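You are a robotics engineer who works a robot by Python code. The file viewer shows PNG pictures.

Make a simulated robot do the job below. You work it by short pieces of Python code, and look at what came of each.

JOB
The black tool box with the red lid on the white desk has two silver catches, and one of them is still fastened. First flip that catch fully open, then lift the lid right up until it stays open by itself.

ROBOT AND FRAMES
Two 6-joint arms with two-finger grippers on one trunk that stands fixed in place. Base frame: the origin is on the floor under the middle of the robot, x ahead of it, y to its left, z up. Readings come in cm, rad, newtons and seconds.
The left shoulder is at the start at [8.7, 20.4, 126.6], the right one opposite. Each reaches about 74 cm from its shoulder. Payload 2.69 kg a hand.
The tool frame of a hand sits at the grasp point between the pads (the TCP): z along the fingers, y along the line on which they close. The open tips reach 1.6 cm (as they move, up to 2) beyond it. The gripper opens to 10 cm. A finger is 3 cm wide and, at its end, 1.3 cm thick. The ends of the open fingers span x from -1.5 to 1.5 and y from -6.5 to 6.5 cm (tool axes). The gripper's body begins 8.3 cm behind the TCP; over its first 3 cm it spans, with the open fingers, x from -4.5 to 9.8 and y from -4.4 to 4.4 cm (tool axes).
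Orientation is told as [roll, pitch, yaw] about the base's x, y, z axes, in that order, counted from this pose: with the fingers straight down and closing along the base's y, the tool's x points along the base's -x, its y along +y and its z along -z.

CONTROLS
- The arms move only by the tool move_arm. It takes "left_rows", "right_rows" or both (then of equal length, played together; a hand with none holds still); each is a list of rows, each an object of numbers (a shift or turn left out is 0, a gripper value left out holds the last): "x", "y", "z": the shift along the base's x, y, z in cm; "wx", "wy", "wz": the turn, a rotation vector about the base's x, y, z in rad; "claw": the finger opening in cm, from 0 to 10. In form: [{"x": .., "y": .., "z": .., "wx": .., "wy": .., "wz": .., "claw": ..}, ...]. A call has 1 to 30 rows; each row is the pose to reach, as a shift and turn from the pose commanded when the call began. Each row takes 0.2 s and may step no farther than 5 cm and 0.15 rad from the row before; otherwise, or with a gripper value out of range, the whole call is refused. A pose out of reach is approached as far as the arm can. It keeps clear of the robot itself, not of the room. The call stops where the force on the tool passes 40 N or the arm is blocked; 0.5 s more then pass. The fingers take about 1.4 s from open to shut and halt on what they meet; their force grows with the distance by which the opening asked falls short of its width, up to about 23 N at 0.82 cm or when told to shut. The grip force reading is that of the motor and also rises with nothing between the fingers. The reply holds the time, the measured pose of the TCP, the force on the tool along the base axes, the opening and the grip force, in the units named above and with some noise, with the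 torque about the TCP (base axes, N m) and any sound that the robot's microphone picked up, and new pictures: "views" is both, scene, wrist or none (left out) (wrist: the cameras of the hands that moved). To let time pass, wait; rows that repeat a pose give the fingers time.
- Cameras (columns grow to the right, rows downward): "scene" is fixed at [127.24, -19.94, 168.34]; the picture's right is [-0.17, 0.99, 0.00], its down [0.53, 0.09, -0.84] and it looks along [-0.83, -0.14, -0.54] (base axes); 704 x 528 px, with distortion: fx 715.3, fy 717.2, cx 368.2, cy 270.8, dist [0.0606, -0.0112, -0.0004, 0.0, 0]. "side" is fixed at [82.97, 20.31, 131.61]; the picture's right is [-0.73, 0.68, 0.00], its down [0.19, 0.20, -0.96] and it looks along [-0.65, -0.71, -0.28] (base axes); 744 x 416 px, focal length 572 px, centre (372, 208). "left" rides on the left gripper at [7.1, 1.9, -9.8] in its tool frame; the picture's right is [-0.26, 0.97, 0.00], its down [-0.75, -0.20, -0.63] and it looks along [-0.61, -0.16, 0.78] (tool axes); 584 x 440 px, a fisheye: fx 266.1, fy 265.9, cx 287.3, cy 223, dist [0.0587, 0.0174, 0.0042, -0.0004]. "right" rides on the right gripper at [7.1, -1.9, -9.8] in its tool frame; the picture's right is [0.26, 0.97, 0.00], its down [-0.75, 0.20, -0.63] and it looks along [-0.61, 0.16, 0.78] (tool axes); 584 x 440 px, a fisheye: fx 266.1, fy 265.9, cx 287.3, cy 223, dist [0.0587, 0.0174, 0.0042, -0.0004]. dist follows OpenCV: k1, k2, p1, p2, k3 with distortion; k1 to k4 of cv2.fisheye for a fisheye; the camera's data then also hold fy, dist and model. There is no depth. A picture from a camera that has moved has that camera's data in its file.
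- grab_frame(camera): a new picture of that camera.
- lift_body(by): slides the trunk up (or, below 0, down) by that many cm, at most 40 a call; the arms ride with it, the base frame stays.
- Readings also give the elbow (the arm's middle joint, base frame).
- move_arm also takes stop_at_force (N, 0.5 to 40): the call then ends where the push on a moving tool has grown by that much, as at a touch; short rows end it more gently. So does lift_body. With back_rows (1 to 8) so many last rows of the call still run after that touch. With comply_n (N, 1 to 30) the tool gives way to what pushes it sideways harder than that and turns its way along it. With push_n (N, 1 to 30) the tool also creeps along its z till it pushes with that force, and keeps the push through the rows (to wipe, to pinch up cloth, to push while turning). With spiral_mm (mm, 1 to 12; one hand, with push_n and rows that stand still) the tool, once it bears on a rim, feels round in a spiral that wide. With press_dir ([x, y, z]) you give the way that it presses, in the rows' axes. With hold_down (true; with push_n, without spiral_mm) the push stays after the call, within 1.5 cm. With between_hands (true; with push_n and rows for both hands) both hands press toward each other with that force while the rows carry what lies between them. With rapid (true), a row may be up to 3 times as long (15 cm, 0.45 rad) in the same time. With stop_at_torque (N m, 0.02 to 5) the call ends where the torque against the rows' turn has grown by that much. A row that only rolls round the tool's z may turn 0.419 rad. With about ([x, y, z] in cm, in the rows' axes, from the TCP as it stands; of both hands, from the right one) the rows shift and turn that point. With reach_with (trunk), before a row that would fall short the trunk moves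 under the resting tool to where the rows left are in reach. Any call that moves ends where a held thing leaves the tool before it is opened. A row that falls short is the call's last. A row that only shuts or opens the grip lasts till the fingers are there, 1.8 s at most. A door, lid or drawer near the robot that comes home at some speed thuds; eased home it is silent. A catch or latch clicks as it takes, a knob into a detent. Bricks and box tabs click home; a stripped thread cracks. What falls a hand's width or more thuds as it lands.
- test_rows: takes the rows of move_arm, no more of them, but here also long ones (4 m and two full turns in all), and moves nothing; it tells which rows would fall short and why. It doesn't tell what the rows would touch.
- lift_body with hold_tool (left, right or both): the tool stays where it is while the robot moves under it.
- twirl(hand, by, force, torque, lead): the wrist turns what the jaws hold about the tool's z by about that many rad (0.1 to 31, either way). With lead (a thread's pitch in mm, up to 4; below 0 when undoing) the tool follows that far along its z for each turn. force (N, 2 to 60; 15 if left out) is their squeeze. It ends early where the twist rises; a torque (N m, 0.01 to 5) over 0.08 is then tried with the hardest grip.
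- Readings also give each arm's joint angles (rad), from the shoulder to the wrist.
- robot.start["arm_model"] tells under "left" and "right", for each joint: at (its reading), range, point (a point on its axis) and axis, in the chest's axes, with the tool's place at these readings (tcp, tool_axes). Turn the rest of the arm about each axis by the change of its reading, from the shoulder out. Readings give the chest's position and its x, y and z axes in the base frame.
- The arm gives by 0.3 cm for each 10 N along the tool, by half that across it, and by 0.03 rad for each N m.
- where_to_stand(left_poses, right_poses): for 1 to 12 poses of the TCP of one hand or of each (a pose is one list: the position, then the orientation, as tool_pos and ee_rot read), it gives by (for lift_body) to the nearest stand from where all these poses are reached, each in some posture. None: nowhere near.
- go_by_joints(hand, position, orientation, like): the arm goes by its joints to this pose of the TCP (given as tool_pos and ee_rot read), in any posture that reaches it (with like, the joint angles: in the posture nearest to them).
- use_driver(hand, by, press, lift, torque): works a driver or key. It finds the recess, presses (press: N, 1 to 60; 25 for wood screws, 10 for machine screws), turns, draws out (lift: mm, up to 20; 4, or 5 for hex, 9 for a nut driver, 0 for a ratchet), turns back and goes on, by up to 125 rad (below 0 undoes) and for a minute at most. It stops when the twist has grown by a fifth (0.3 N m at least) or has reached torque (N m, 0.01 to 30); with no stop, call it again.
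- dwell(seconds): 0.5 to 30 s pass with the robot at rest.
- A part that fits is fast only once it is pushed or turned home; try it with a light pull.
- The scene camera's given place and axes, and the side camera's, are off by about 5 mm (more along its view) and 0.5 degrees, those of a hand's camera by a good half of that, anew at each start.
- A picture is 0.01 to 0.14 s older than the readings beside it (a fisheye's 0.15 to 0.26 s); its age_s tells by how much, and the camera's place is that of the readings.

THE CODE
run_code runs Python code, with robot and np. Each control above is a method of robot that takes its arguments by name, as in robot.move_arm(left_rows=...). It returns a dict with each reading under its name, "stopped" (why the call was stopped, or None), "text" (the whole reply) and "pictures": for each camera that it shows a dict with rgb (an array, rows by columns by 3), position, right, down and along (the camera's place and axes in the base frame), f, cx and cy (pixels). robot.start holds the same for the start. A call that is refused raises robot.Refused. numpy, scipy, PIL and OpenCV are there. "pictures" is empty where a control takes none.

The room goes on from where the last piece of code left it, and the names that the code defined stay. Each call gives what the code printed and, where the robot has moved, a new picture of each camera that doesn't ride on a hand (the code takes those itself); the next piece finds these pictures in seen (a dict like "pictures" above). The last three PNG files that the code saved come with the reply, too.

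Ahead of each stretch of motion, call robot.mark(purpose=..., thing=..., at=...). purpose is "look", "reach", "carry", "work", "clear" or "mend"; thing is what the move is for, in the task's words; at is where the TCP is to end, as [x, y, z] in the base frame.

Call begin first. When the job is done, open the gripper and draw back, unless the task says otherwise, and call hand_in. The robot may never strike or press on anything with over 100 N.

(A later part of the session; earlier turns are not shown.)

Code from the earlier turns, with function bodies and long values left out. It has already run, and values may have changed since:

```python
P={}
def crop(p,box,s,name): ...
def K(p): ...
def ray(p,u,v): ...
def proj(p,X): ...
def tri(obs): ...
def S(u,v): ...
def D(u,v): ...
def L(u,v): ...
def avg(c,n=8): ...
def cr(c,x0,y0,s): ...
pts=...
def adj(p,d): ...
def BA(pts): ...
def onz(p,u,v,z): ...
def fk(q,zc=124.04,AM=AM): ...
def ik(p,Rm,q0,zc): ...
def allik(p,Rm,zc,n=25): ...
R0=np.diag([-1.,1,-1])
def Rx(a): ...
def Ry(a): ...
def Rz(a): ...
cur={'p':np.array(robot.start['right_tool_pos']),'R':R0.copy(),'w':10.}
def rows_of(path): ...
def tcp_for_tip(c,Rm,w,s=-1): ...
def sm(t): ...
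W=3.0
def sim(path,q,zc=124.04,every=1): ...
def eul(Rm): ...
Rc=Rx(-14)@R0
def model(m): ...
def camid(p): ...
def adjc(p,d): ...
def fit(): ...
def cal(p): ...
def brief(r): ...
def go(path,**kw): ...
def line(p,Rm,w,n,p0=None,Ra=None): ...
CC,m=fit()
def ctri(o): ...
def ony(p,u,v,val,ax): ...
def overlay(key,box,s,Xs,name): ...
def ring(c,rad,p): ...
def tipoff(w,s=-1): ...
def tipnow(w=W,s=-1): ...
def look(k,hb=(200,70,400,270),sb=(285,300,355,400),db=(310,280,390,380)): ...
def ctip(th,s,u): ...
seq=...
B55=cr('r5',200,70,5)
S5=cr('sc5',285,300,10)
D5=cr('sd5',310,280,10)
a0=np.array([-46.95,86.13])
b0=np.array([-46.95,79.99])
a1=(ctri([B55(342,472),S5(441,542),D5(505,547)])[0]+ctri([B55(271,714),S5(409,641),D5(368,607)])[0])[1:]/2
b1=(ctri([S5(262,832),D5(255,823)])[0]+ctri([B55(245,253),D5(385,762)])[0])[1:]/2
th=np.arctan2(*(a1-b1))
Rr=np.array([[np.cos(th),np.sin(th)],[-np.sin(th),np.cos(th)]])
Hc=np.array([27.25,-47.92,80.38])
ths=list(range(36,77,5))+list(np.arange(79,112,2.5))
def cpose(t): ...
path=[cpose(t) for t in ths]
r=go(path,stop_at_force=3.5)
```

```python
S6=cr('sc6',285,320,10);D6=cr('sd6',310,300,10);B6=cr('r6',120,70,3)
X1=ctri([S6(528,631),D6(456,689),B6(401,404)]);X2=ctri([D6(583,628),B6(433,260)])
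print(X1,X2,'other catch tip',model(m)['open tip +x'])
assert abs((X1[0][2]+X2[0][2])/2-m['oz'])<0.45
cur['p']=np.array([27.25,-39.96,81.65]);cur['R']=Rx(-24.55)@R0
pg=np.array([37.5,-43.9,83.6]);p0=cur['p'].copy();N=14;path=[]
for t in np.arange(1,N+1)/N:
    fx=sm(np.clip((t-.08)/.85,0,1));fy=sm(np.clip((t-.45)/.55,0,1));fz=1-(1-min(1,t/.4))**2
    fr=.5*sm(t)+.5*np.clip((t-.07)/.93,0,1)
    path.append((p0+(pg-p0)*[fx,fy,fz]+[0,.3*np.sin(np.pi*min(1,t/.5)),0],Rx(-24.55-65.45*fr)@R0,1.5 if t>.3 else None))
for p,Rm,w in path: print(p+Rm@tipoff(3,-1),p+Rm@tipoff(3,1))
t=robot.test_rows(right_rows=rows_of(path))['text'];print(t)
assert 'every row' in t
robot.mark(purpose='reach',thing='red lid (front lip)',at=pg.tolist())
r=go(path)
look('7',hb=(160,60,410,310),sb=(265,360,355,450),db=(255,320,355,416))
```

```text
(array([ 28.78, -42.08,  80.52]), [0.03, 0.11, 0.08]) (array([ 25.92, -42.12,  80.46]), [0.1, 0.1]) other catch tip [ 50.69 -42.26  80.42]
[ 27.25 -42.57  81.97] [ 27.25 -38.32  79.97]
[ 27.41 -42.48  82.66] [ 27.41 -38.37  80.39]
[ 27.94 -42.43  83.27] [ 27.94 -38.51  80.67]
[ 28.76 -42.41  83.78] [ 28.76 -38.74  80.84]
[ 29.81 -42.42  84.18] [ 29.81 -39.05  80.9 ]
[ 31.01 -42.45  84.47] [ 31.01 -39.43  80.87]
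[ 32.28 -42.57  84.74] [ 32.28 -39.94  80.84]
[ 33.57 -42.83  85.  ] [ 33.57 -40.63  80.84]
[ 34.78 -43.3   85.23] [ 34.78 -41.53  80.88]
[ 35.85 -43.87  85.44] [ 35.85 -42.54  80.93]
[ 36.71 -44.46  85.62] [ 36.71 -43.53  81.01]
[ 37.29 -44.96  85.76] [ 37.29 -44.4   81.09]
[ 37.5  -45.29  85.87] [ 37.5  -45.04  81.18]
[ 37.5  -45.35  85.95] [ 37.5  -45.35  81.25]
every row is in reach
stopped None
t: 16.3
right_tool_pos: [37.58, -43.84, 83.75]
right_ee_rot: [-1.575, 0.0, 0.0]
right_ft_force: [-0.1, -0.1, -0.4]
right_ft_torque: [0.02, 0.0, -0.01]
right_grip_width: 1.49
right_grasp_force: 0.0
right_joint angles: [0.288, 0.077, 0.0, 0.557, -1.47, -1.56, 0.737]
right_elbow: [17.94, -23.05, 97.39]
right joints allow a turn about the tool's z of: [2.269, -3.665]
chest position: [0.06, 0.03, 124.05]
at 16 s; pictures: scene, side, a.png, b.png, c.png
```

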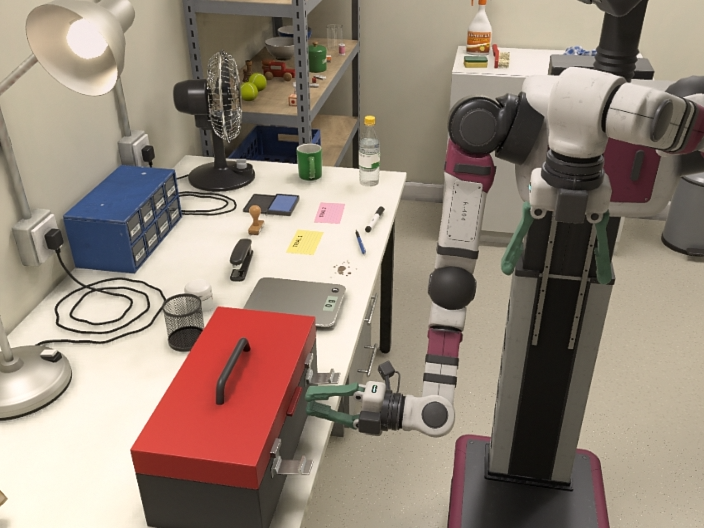

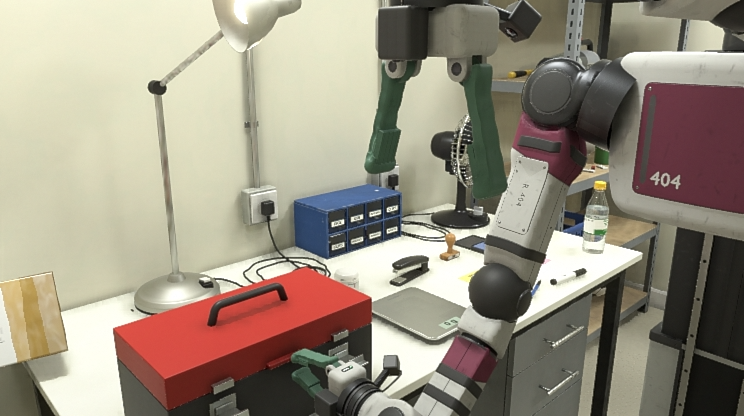

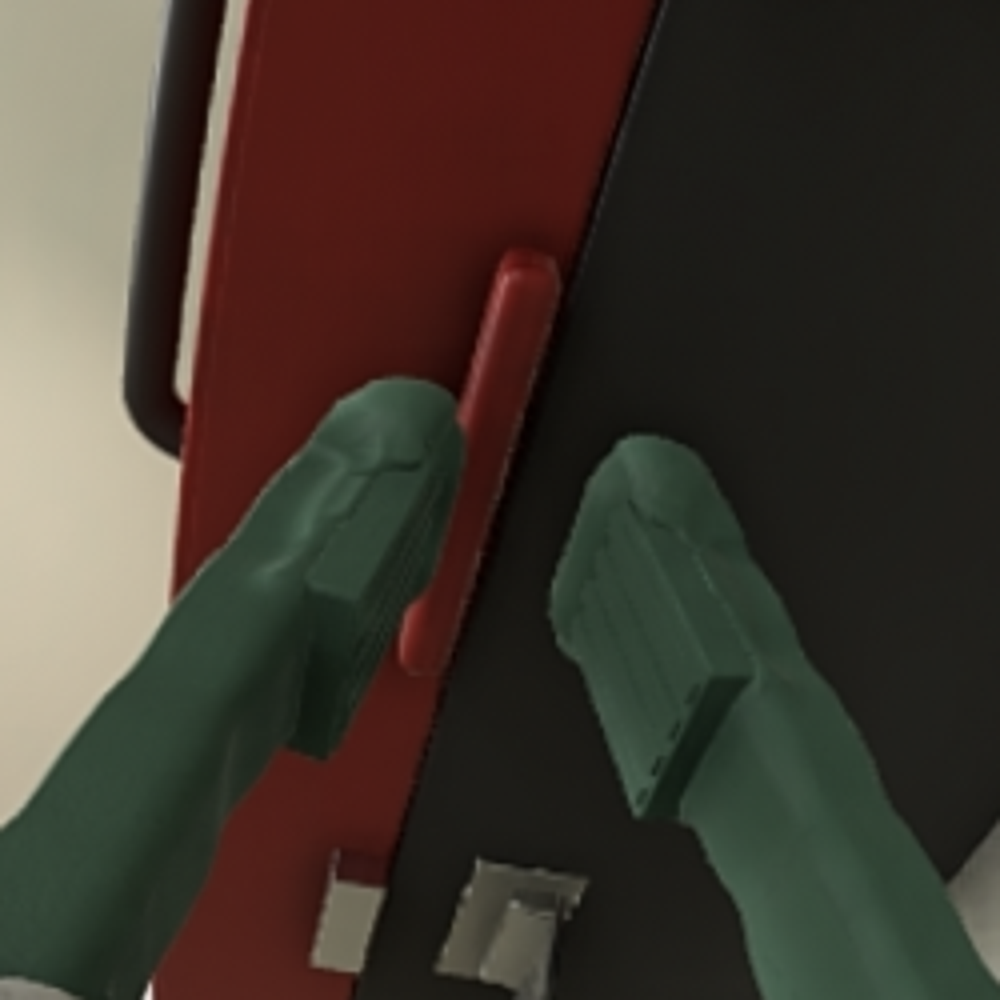

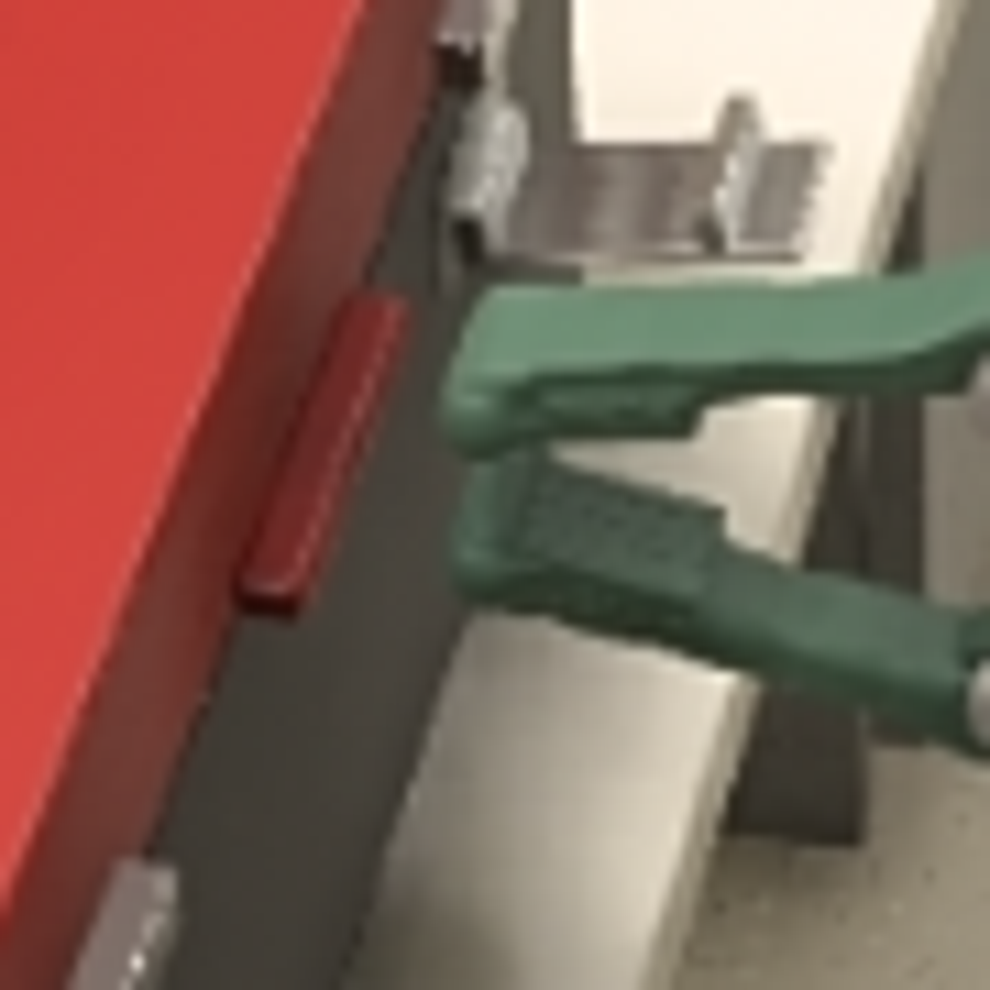

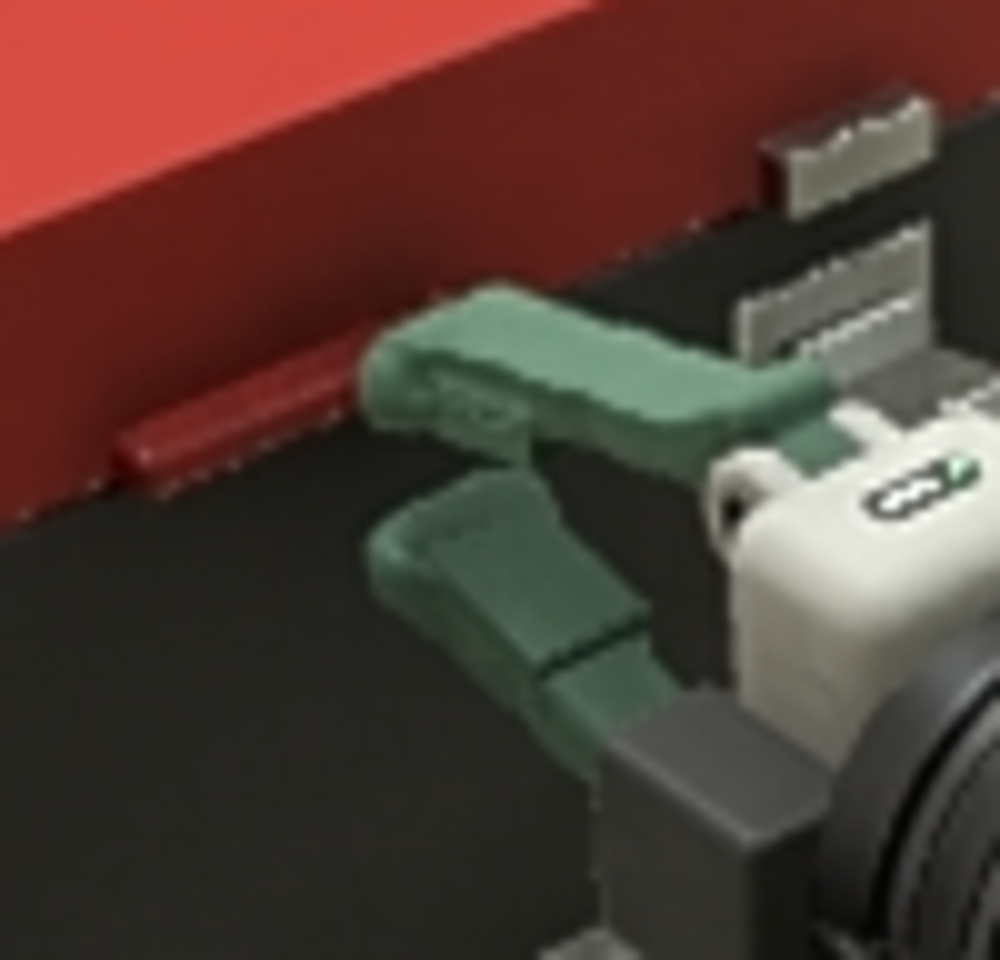

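```python
def fixcam(key):
    # camera place from the commanded pose (less noisy than the reading)
    p=P[key];print('cam read',p['position'],end=' ');p['position']=cur['p']+cur['R']@[7.05,-1.92,-9.85];print('cmd',p['position'])
fixcam('r7')
B7=cr('r7',160,60,4);S7b=cr('sc7',265,360,11);D7=cr('sd7',255,320,10)
for uv in [(657,0),(570,280),(430,740)]: print('rim',ony(*B7(*uv),-48.35,1))
for uv in [(252,0),(190,400)]: print('top',ony(*B7(*uv),-48.35,1))
for uv in [(556,290),(445,665),(497,275),(401,640)]: print('tab front',ony(*B7(*uv),-47.17,1))
for nm,o in [('upper',[S7b(479,411),D7(395,386)]),('lower',[S7b(487,562),D7(402,560)])]:
    X,e=ctri(o);print(nm,X,e,cur['R'].T@(X-cur['p']), ony(*o[0],38.4,0))
for nm,o in [('upper -x',B7(398,440)),('lower -x',B7(655,494))]:
    for xx in [.85,1.0]:
        X=ony(*o,cur['p'][0]-xx,0);print(nm,X,cur['R'].T@(X-cur['p']))
print('tab +x end: root, tip',ony(*S7b(240,590),41.65,0),ony(*S7b(303,594),41.65,0),ony(*S7b(300,615),41.65,0))
im=np.clip((P['r7']['rgb']/255.)**.55*255,0,255).astype(np.uint8);crop({'rgb':im},(260,100,330,170),12,'a.png')
```

```text
cam read [ 30.5  -34.16  85.67] cmd [ 30.45 -34.05  85.52]
rim [ 31.22 -48.35  83.42]
rim [ 35.15 -48.35  83.41]
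rim [ 44.17 -48.35  83.44]
top [ 32.42 -48.35  88.31]
top [ 38.26 -48.35  88.4 ]
tab front [ 34.95 -47.17  83.72]
tab front [ 41.35 -47.17  83.72]
tab front [ 34.94 -47.17  84.5 ]
tab front [ 41.03 -47.17  84.5 ]
upper [ 38.32 -45.17  84.96] [0.07, 0.07] [-0.82 -1.36  1.27] [ 38.4  -45.14  85.12]
lower [ 38.36 -45.15  81.91] [0.03, 0.03] [-0.86  1.69  1.25] [ 38.4  -45.14  81.99]
upper -x [ 36.65 -45.43  85.27] [ 0.85 -1.67  1.53]
upper -x [ 36.5  -45.15  85.27] [ 1.   -1.67  1.25]
lower -x [ 36.65 -45.56  82.01] [0.85 1.59 1.66]
lower -x [ 36.5  -45.28  82.1 ] [1.   1.5  1.38]
tab +x end: root, tip [ 41.65 -48.15  83.95] [ 41.65 -47.15  84.03] [ 41.65 -47.22  83.58]
at 16 s; pictures: a.png
```

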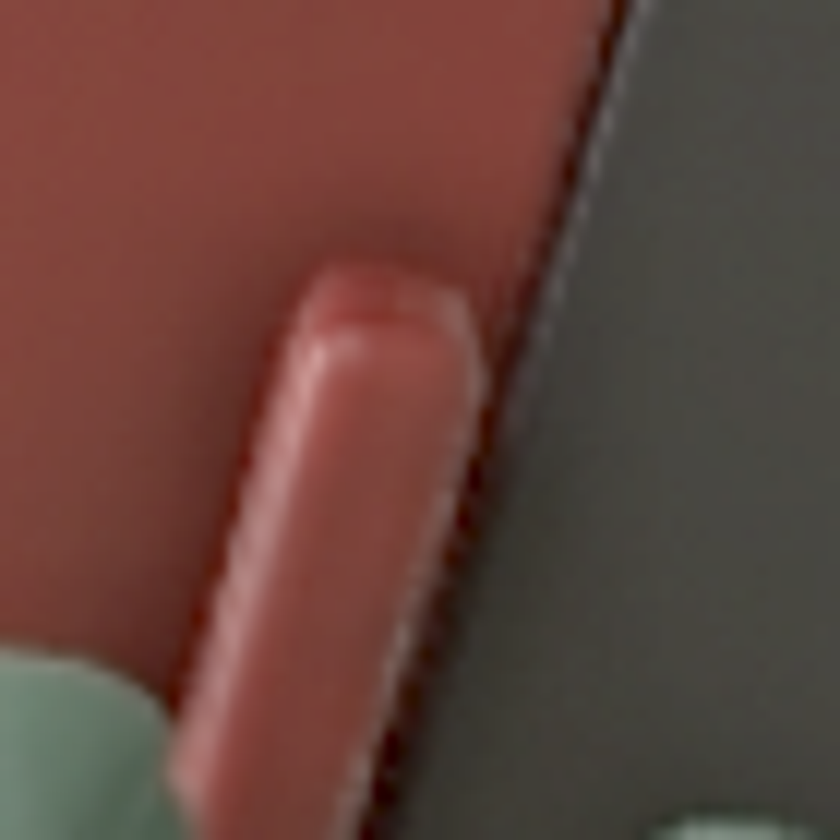

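```python
W=1.5
def tipoff(w,s=-1): return np.array([0,s*(w/2+.85),1.3])
Rh=Rx(-90)@R0
path=[(np.array([37.5,y,z]),Rh,None) for y,z in [(-44.35,83.8),(-44.85,83.95),(-45.3,84.0),(-45.7,84.0),(-45.95,84.0),(-46.1,84.0),(-46.22,84.0),(-46.32,84.0)]]
robot.mark(purpose='reach',thing='red lid (front lip)',at=path[-1][0].tolist())
r=go(path,stop_at_force=3)
look('8',hb=(160,60,410,310),sb=(265,360,355,450),db=(255,320,355,416))
```

```text
stopped None
t: 18.4
right_tool_pos: [37.47, -46.15, 84.18]
right_ee_rot: [-1.572, 0.0, 0.001]
right_ft_force: [0.6, -0.5, -0.4]
right_ft_torque: [-0.02, 0.01, -0.01]
right_grip_width: 1.49
right_grasp_force: 0.0
right_joint angles: [0.271, 0.124, 0.0, 0.592, -1.445, -1.522, 0.712]
right_elbow: [17.9, -24.11, 97.59]
right joints allow a turn about the tool's z of: [2.269, -3.665]
chest position: [0.04, 0.02, 124.05]
at 18 s; pictures: scene, side, a.png, b.png, c.png
```

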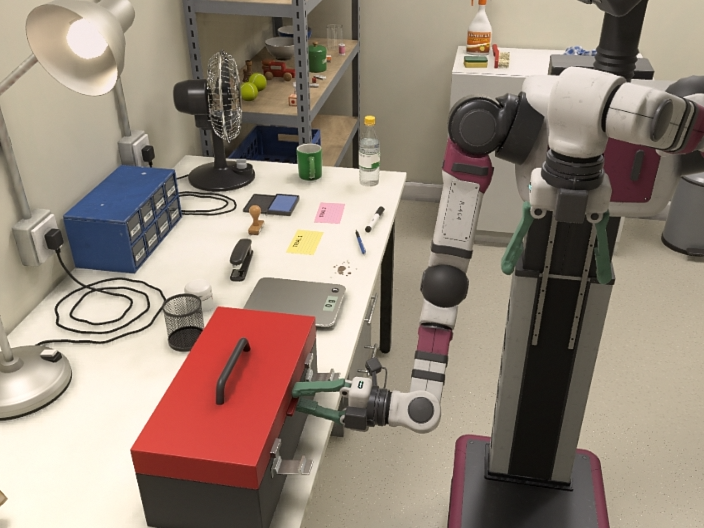

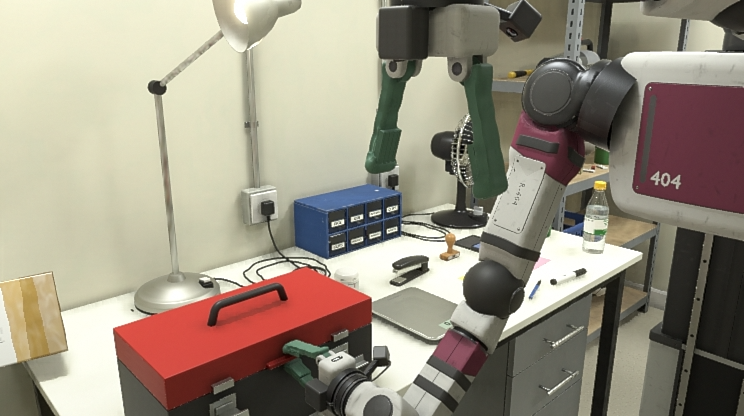

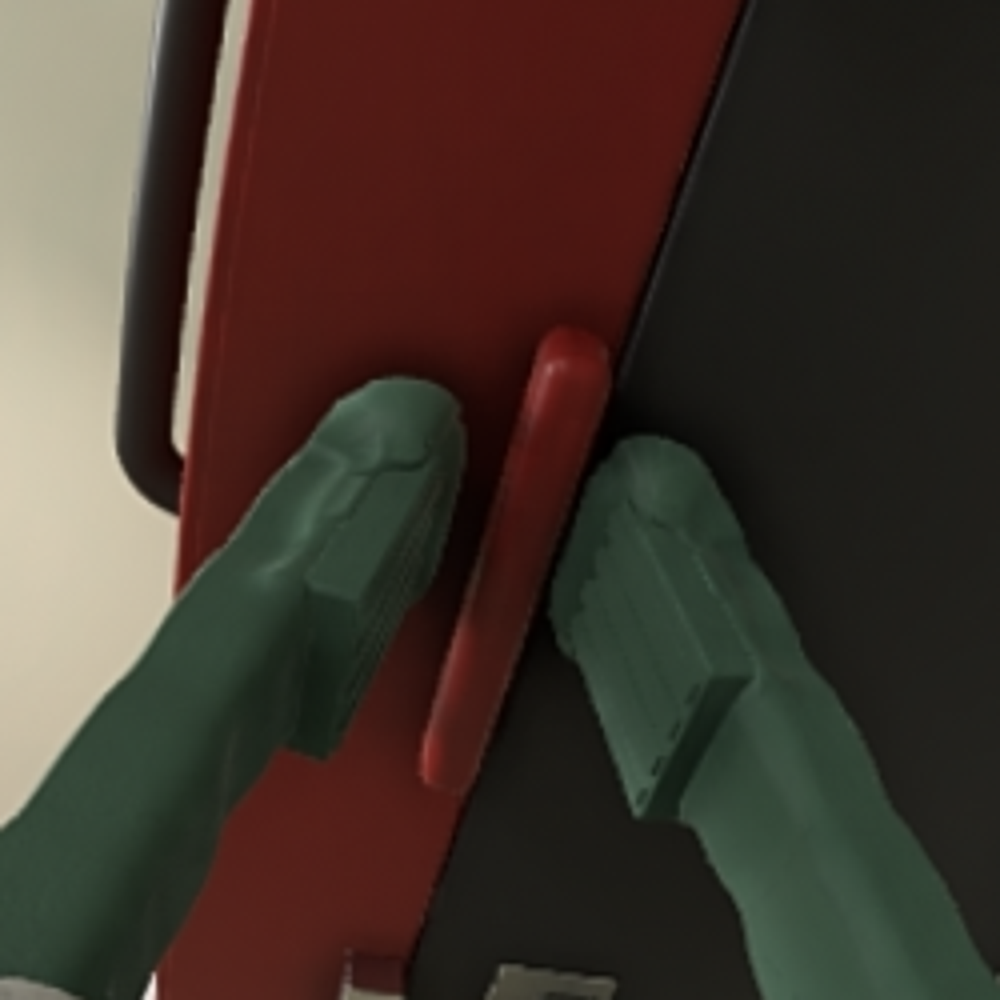

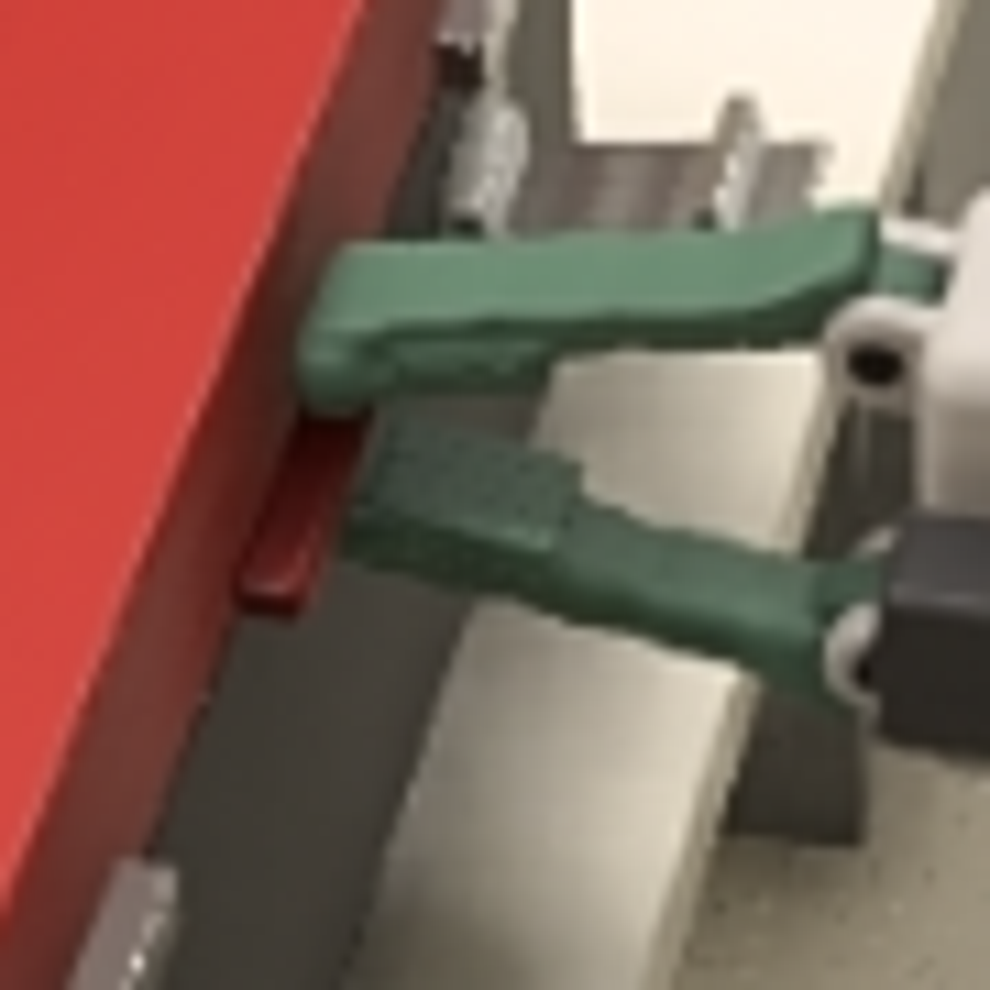

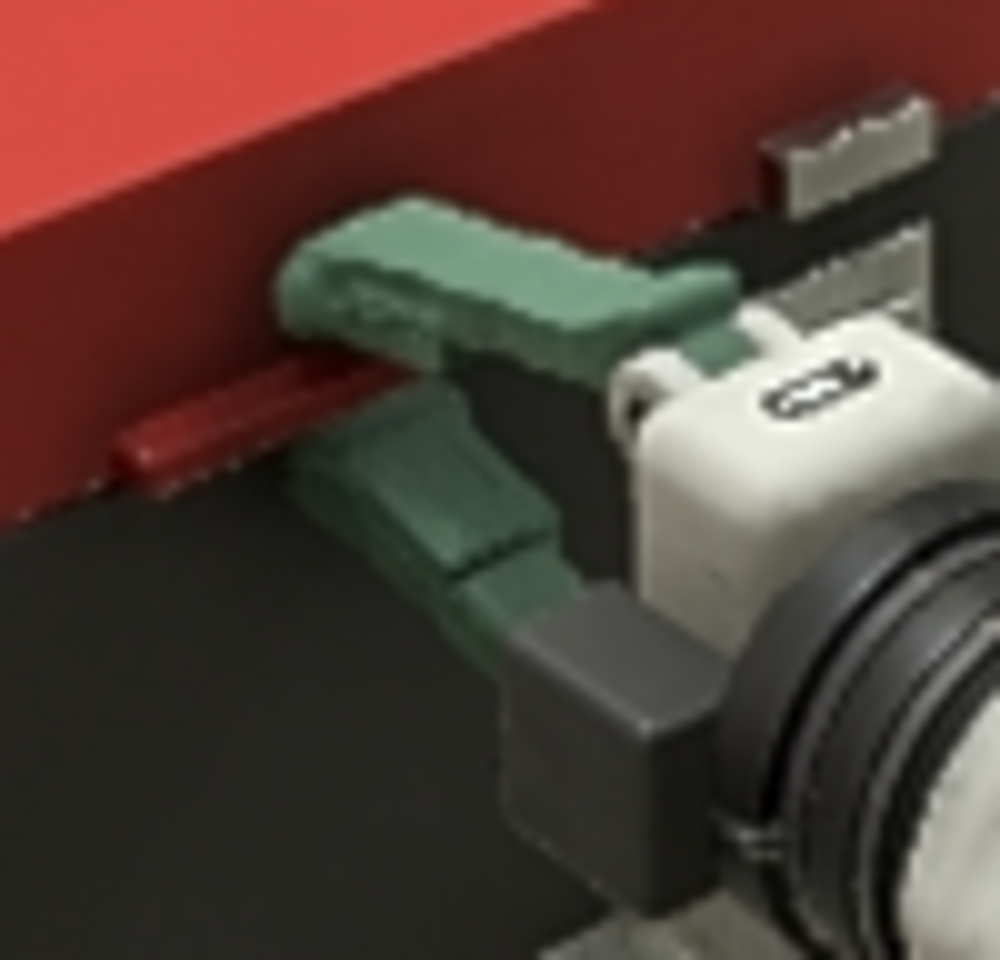

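```python
fixcam('r8')
Hl=np.array([37.5,-67.8,83.2]);FY=-48.33
def lpose(al,phi=0,aL=.7,zL=82.92):
    Rm=Rx(-90+al-phi)@R0
    c=Hl+Rx(al)@(np.array([37.5,FY+aL,zL])-Hl)
    return (tcp_for_tip(c,Rm,W,1),Rm,None)
full=[lpose(a,min(2,a/5)) for a in range(0,100,5)]
print(robot.test_rows(right_rows=rows_of(full))['text']);_=sim(full,r['right_joint angles'],every=2)
path=[lpose(a,min(2,a/5)) for a in [0,1.2,3,6,10,14,18,22,26,29,31]]
robot.mark(purpose='work',thing='red lid',at=path[-1][0].tolist())
r=go(path,stop_at_force=15)
look('9',hb=(160,60,410,310),sb=(110,240,360,528),db=(100,230,400,416))
```

```text
cam read [ 30.49 -36.41  86.14] cmd [ 30.45 -36.47  85.92]
right hand would fall short: row 11, 12, 19, 20 (row 11: joint 5 at its end (1 is at the shoulder); short by 1.0 cm and 0.052 rad; no clear posture reaches the last pose from here; it does with the tool turned by [-0.524, 0.0, 0.0] rad about the base axes; with reach_with the robot looks for a place from which the rows are in reach)
[ 37.5  -46.33  84.52] [ 0.26  0.13  0.    0.62 -1.44 -1.52  0.69] 0.0 [ 17.49 -24.32  97.17]
[ 37.5  -46.82  88.19] [ 0.15  0.14  0.    1.07 -1.3  -1.5   0.34] 0.0 [ 14.41 -24.86  96.3 ]
[ 37.5  -48.01  91.76] [ 0.13  0.19  0.    1.4  -1.07 -1.56  0.04] 0.0 [ 13.86 -26.41  96.41]
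[ 37.5  -49.8   95.07] [ 0.16  0.31  0.    1.62 -0.78 -1.72 -0.15] 0.0 [ 14.79 -29.74  97.49]
[ 37.5  -52.13  98.01] [ 0.21  0.51  0.    1.76 -0.43 -1.92 -0.2 ] 0.0 [ 15.87 -34.86 100.07]
[ 37.5  -54.94 100.51] [ 0.21  0.77  0.    1.83  0.03 -2.01 -0.08] 0.43 [ 15.48 -40.95 104.6 ]
[ 37.5  -56.5  101.56] [ 0.21  0.93  0.    1.83  0.3  -2.01  0.01] 0.23 [ 14.92 -43.88 107.85]
[ 37.5  -58.14 102.48] [ 0.21  1.06  0.    1.79  0.53 -1.96  0.06] 0.0 [ 14.49 -45.98 111.02]
[ 37.5  -61.63 103.86] [ 0.25  1.24  0.    1.58  0.85 -1.83 -0.01] 0.0 [ 14.39 -48.03 115.92]
[ 37.5  -65.32 104.62] [ 0.46  1.25  0.    1.17  0.93 -1.8  -0.31] 0.0 [ 17.73 -47.56 117.92]
[ 37.5  -69.07 104.73] [ 0.94  1.18  0.    0.38  0.65 -1.66 -0.79] 1.48 [ 24.97 -44.7  123.16]
[ 37.5  -70.94 104.53] [ 0.9   1.21  0.    0.4   0.74 -1.65 -0.8 ] 3.63 [ 23.94 -45.36 123.05]
stopped None
t: 23.7
right_tool_pos: [37.51, -49.99, 95.52]
right_ee_rot: [-1.068, 0.001, -0.003]
right_ft_force: [0.2, 2.1, -2.0]
right_ft_torque: [0.04, 0.04, -0.03]
right_grip_width: 1.52
right_grasp_force: 0.5
right_joint angles: [0.175, 0.323, 0.0, 1.635, -0.759, -1.745, -0.168]
right_elbow: [14.93, -29.88, 97.37]
right joints allow a turn about the tool's z of: [3.142, -2.793]
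chest position: [0.04, 0.04, 124.05]
at 24 s; pictures: scene, side, a.png, b.png, c.png
```

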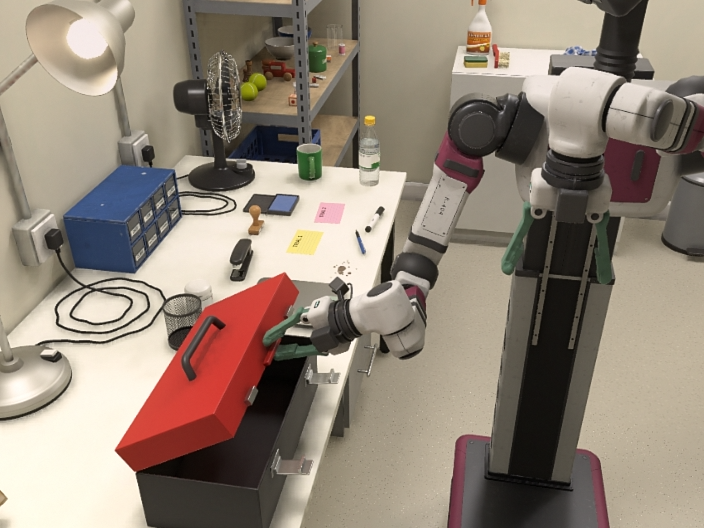

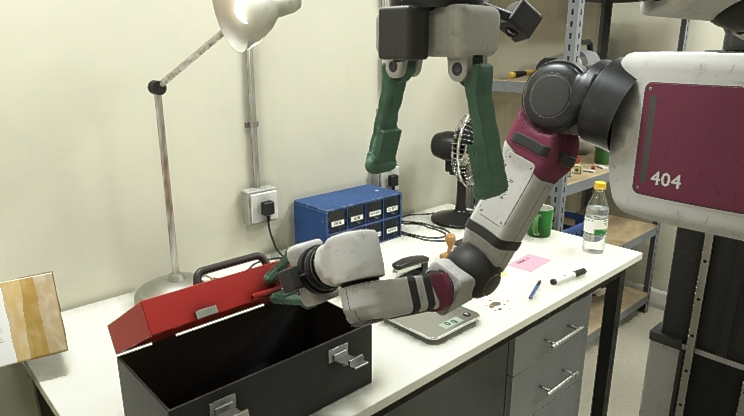

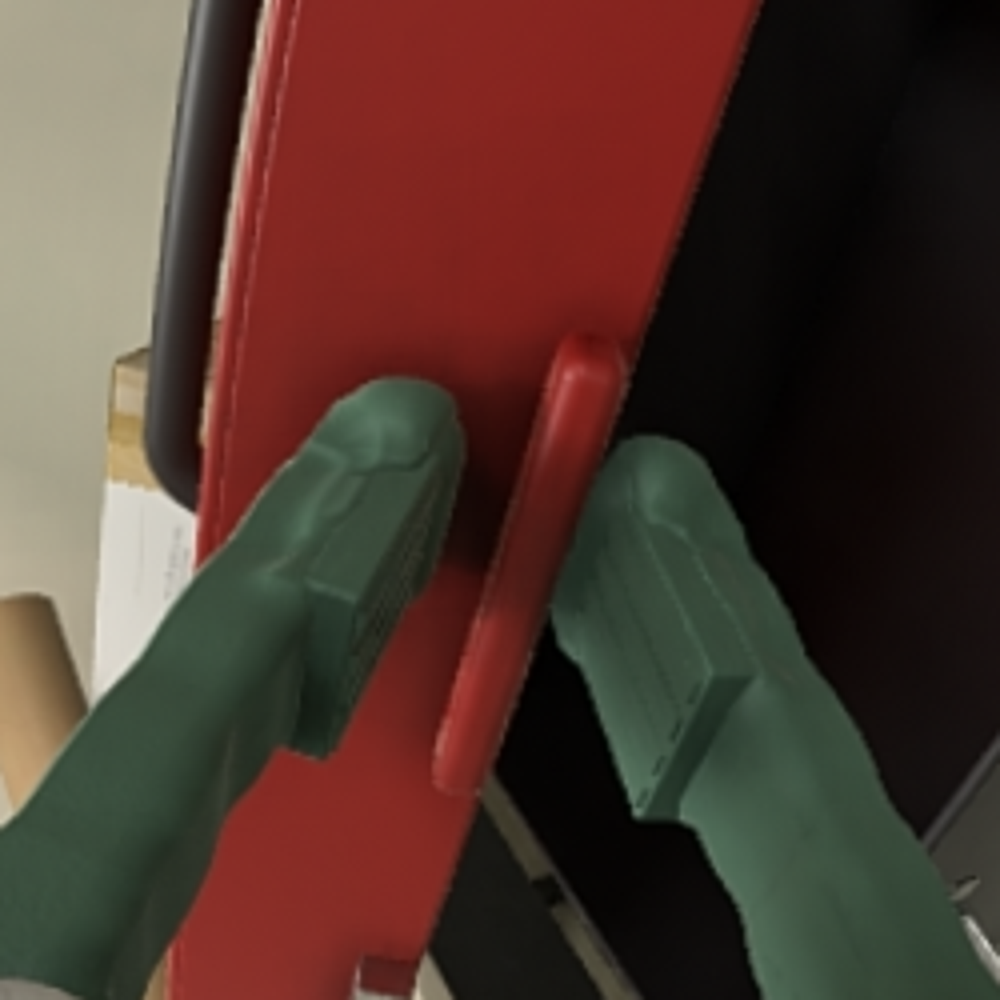

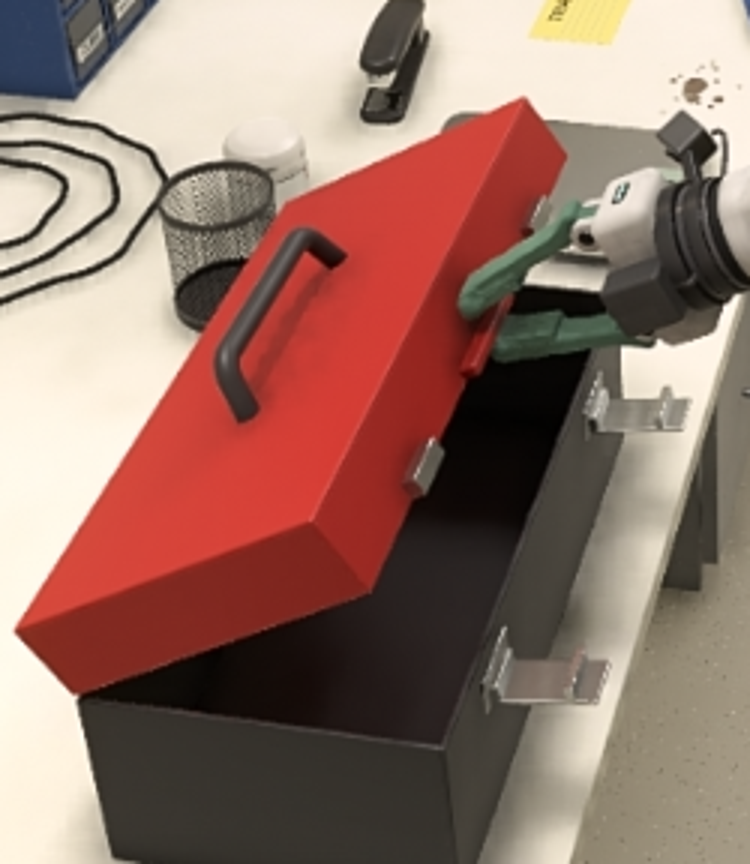

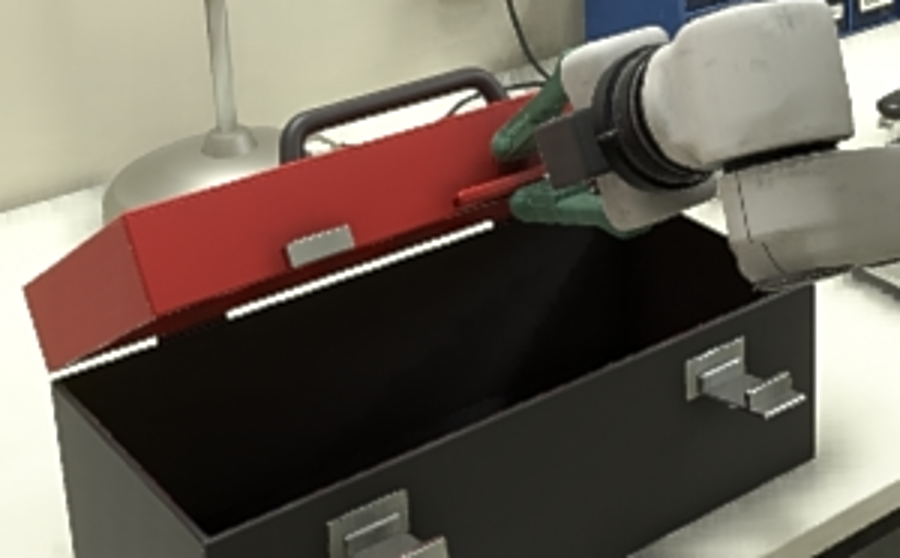

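```python
fixcam('r9')
S9=cr('sc9',110,240,3);D9=cr('sd9',100,230,3)
now={'top front +x':[S9(311,520),D9(126,213)],'seam front +x':[S9(371,591),D9(157,318)],'top back +x':[S9(16,630),D9(22,288)],'seam back +x':[S9(76,695),D9(50,371)]}
A=[];Bm=[]
for k,o in now.items():
    X,e=ctri(o);X0,e0=ctri(pts[k][:2]);print(k,X0,e0,X,e,ony(*pts[k][0],57.09,0),ony(*o[0],57.09,0))
    if 'top' in k: A.append(X0[1:]);Bm.append(X[1:])
def hinge(A,Bm):
    A=np.array(A);Bm=np.array(Bm);a=A-A.mean(0);b=Bm-Bm.mean(0)
    th=np.arctan2((a[:,0]*b[:,1]-a[:,1]*b[:,0]).sum(),(a*b).sum());Rr=np.array([[np.cos(th),-np.sin(th)],[np.sin(th),np.cos(th)]])
    return np.degrees(th),np.linalg.solve(np.eye(2)-Rr,Bm.mean(0)-Rr@A.mean(0))
print(hinge(A,Bm))
print(hinge([ony(*pts[k][0],57.09,0)[1:] for k in now if 'top' in k],[ony(*now[k][0],57.09,0)[1:] for k in now if 'top' in k]))
B8=cr('r8',160,60,4);B9=cr('r9',160,60,4)
for Bq,uv,p_,R_ in [(B7,(515,272),np.array([37.5,-43.9,83.6]),Rh),(B8,(554,367),np.array([37.5,-46.32,84.]),Rh),(B9,(571,375),cur['p'],cur['R'])]:
    X=ony(*Bq(*uv),34.95,0);print('tab corner',X,R_.T@(X-p_))
def lpose(al,phi=0,aL=.7,zL=82.92,yaw=0,x=37.5):
    Rm=Rx(-90+al-phi)@Ry(-yaw)@R0
    c=Hl+Rx(al)@(np.array([x,FY+aL,zL])-Hl)
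    return (tcp_for_tip(c,Rm,W,1),Rm,None)
for yw in [4,7]:
    print('yaw',yw);_=sim([lpose(a,4,yaw=yw) for a in range(40,96,5)],r['right_joint angles'])
for al in [95,100,105,110,115]:
    print(al,[(ph,float(round(ik(*lpose(al,ph,yaw=7,aL=.9-3.2*np.sin(np.radians(ph)))[:2],[.3,1.1,0,1.2,.4,-1.5,-.2],124.04)[0][3],2))) for ph in [10,15,20,25,30,35,40,50]])
```

```text
cam read [ 30.55 -42.33 101.93] cmd [ 30.45 -42.32 101.83]
top front +x [ 57.16 -48.32  88.  ] [0.04, 0.04] [ 57.01 -53.82  97.5 ] [0.07, 0.07] [ 57.09 -48.36  87.86] [ 57.09 -53.8   97.48]
seam front +x [ 57.2  -48.38  83.19] [0.02, 0.02] [ 57.05 -51.29  93.27] [0.0, 0.0] [ 57.09 -48.43  83.03] [ 57.09 -51.28  93.32]
top back +x [ 57.09 -67.78  88.  ] [0.01, 0.01] [ 57.14 -70.31  87.54] [0.06, 0.06] [ 57.09 -67.78  87.99] [ 57.09 -70.33  87.57]
seam back +x [ 56.84 -68.04  82.53] [0.13, 0.13] [ 57.1  -67.86  83.44] [0.05, 0.05] [ 57.09 -67.84  83.03] [ 57.09 -67.88  83.35]
(np.float64(31.132078020950143), array([-68.17,  83.05]))
(np.float64(31.350172331652736), array([-68.26,  83.1 ]))
tab corner [ 34.95 -47.48  84.26] [ 2.55 -0.66  3.58]
tab corner [ 34.95 -47.13  84.19] [ 2.55 -0.19  0.81]
tab corner [ 34.95 -50.73  94.99] [ 2.55 -0.01  0.82]
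yaw 4
[ 37.41 -52.06  98.01] [ 0.15  0.5   0.    1.82 -0.46 -1.84 -0.2 ] 0.0 [ 14.34 -34.68  99.5 ]
[ 37.41 -53.41  99.32] [ 0.16  0.63  0.    1.87 -0.24 -1.93 -0.16] 0.0 [ 14.51 -37.82 101.56]
[ 37.41 -54.87 100.52] [ 0.16  0.77  0.    1.9   0.01 -1.97 -0.07] 0.0 [ 14.21 -41.08 104.27]
[ 37.41 -56.43 101.58] [ 0.15  0.94  0.    1.9   0.28 -1.96  0.03] 0.0 [ 13.49 -44.18 107.68]
[ 37.41 -58.07 102.5 ] [ 0.13  1.1   0.    1.87  0.53 -1.88  0.11] 0.0 [ 12.62 -46.64 111.45]
[ 37.41 -59.79 103.27] [ 0.12  1.23  0.    1.79  0.74 -1.78  0.13] 0.0 [ 12.06 -48.16 114.85]
[ 37.41 -61.57 103.89] [ 0.14  1.31  0.    1.68  0.9  -1.7   0.07] 0.0 [ 12.11 -48.85 117.2 ]
[ 37.41 -63.4  104.36] [ 0.2   1.34  0.    1.52  1.01 -1.67 -0.05] 0.0 [ 12.94 -48.96 118.34]
[ 37.41 -65.26 104.66] [ 0.31  1.33  0.    1.32  1.04 -1.69 -0.21] 0.0 [ 14.75 -48.64 118.68]
[ 37.41 -67.14 104.8 ] [ 0.5   1.28  0.    1.02  0.99 -1.72 -0.42] 0.0 [ 18.05 -47.71 119.11]
[ 37.41 -69.03 104.78] [ 0.92  1.2   0.    0.39  0.7  -1.63 -0.8 ] 0.45 [ 24.5  -45.02 123.19]
[ 37.41 -70.9  104.59] [ 0.88  1.23  0.    0.4   0.79 -1.62 -0.81] 2.63 [ 23.46 -45.66 123.08]
yaw 7
[ 37.34 -52.07  98.  ] [ 0.11  0.51  0.    1.86 -0.44 -1.81 -0.19] 0.0 [ 13.21 -35.01  99.39]
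[ 37.34 -53.42  99.32] [ 0.12  0.64  0.    1.91 -0.22 -1.89 -0.14] 0.0 [ 13.31 -38.31 101.58]
[ 37.34 -54.88 100.51] [ 0.12  0.8   0.    1.94  0.04 -1.93 -0.04] 0.0 [ 12.9  -41.74 104.54]
[ 37.34 -56.43 101.57] [ 0.09  0.98  0.    1.95  0.32 -1.9   0.08] 0.0 [ 12.04 -44.96 108.34]
[ 37.34 -58.08 102.49] [ 0.06  1.15  0.    1.91  0.58 -1.8   0.17] 0.0 [ 11.09 -47.43 112.58]
[ 37.34 -59.8  103.27] [ 0.04  1.3   0.    1.84  0.79 -1.68  0.18] 0.0 [ 10.5  -48.84 116.35]
[ 37.34 -61.58 103.89] [ 0.05  1.38  0.    1.73  0.96 -1.59  0.12] 0.0 [ 10.53 -49.41 118.83]
[ 37.34 -63.4  104.35] [ 0.11  1.41  0.    1.57  1.08 -1.56 -0.  ] 0.0 [ 11.31 -49.49 119.8 ]
[ 37.34 -65.26 104.65] [ 0.22  1.39  0.    1.38  1.13 -1.58 -0.16] 0.0 [ 13.02 -49.2  119.74]
[ 37.34 -67.14 104.79] [ 0.4   1.33  0.    1.1   1.1  -1.65 -0.37] 0.0 [ 16.09 -48.43 119.52]
[ 37.34 -69.03 104.77] [ 0.9   1.22  0.    0.4   0.76 -1.61 -0.81] 0.02 [ 23.95 -45.37 123.19]
[ 37.34 -70.9  104.58] [ 0.86  1.25  0.    0.41  0.85 -1.6  -0.81] 2.22 [ 22.92 -45.98 123.09]
95 [(10, 0.4), (15, 0.65), (20, 0.95), (25, 1.12), (30, 1.25), (35, 1.35), (40, 1.42), (50, 1.5)]
100 [(10, 0.41), (15, 0.4), (20, 0.39), (25, 0.69), (30, 0.96), (35, 1.12), (40, 1.23), (50, 1.38)]
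105 [(10, 0.42), (15, 0.41), (20, 0.4), (25, 0.39), (30, 0.38), (35, 0.72), (40, 0.96), (50, 1.21)]
110 [(10, 0.43), (15, 0.42), (20, 0.41), (25, 0.4), (30, 0.39), (35, 0.38), (40, 0.36), (50, 0.95)]
115 [(10, 0.43), (15, 0.43), (20, 0.42), (25, 0.41), (30, 0.4), (35, 0.39), (40, 0.38), (50, 0.35)]
at 24 s; pictures: none, as the robot has not moved
```

```python
cL=cur['p']+cur['R']@tipoff(W,1)
Hl=np.array([37.5,-68.2,83.1])
loc=Hl+Rx(-31.2)@(cL-Hl);print('a,z',loc[1]-FY,loc[2])
aL0=loc[1]-FY;zL0=loc[2]
als=[33,36,40,44,48,52,56,60,63.5,67,70,73,75.5,78]
path=[lpose(a,min(4,2+(a-31)/8),aL=aL0+(0.66-aL0)*min(1,(a-31)/20),zL=zL0,yaw=min(6,(a-31)/3)) for a in als]
t=robot.test_rows(right_rows=rows_of(path))['text'];print(t)
assert 'every row' in t
robot.mark(purpose='work',thing='red lid',at=path[-1][0].tolist())
r=go(path,stop_at_force=12)
look('10',hb=(160,60,410,310),sb=(60,180,360,528),db=(60,160,400,416))
```

```text
a,z 0.6928481400628925 82.62792088907756
every row is in reach
stopped None
t: 31.9
right_tool_pos: [37.37, -64.68, 104.88]
right_ee_rot: [-0.282, -0.099, 0.031]
right_ft_force: [0.6, -1.0, 0.4]
right_ft_torque: [0.01, -0.01, -0.03]
right_grip_width: 1.5
right_grasp_force: 0.6
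right_joint angles: [0.202, 1.388, 0.0, 1.445, 1.1, -1.611, -0.112]
right_elbow: [12.77, -49.41, 119.69]
right joints allow a turn about the tool's z of: [2.967, -2.793]
chest position: [0.05, -0.02, 124.05]
at 32 s; pictures: scene, side, a.png, b.png, c.png
```

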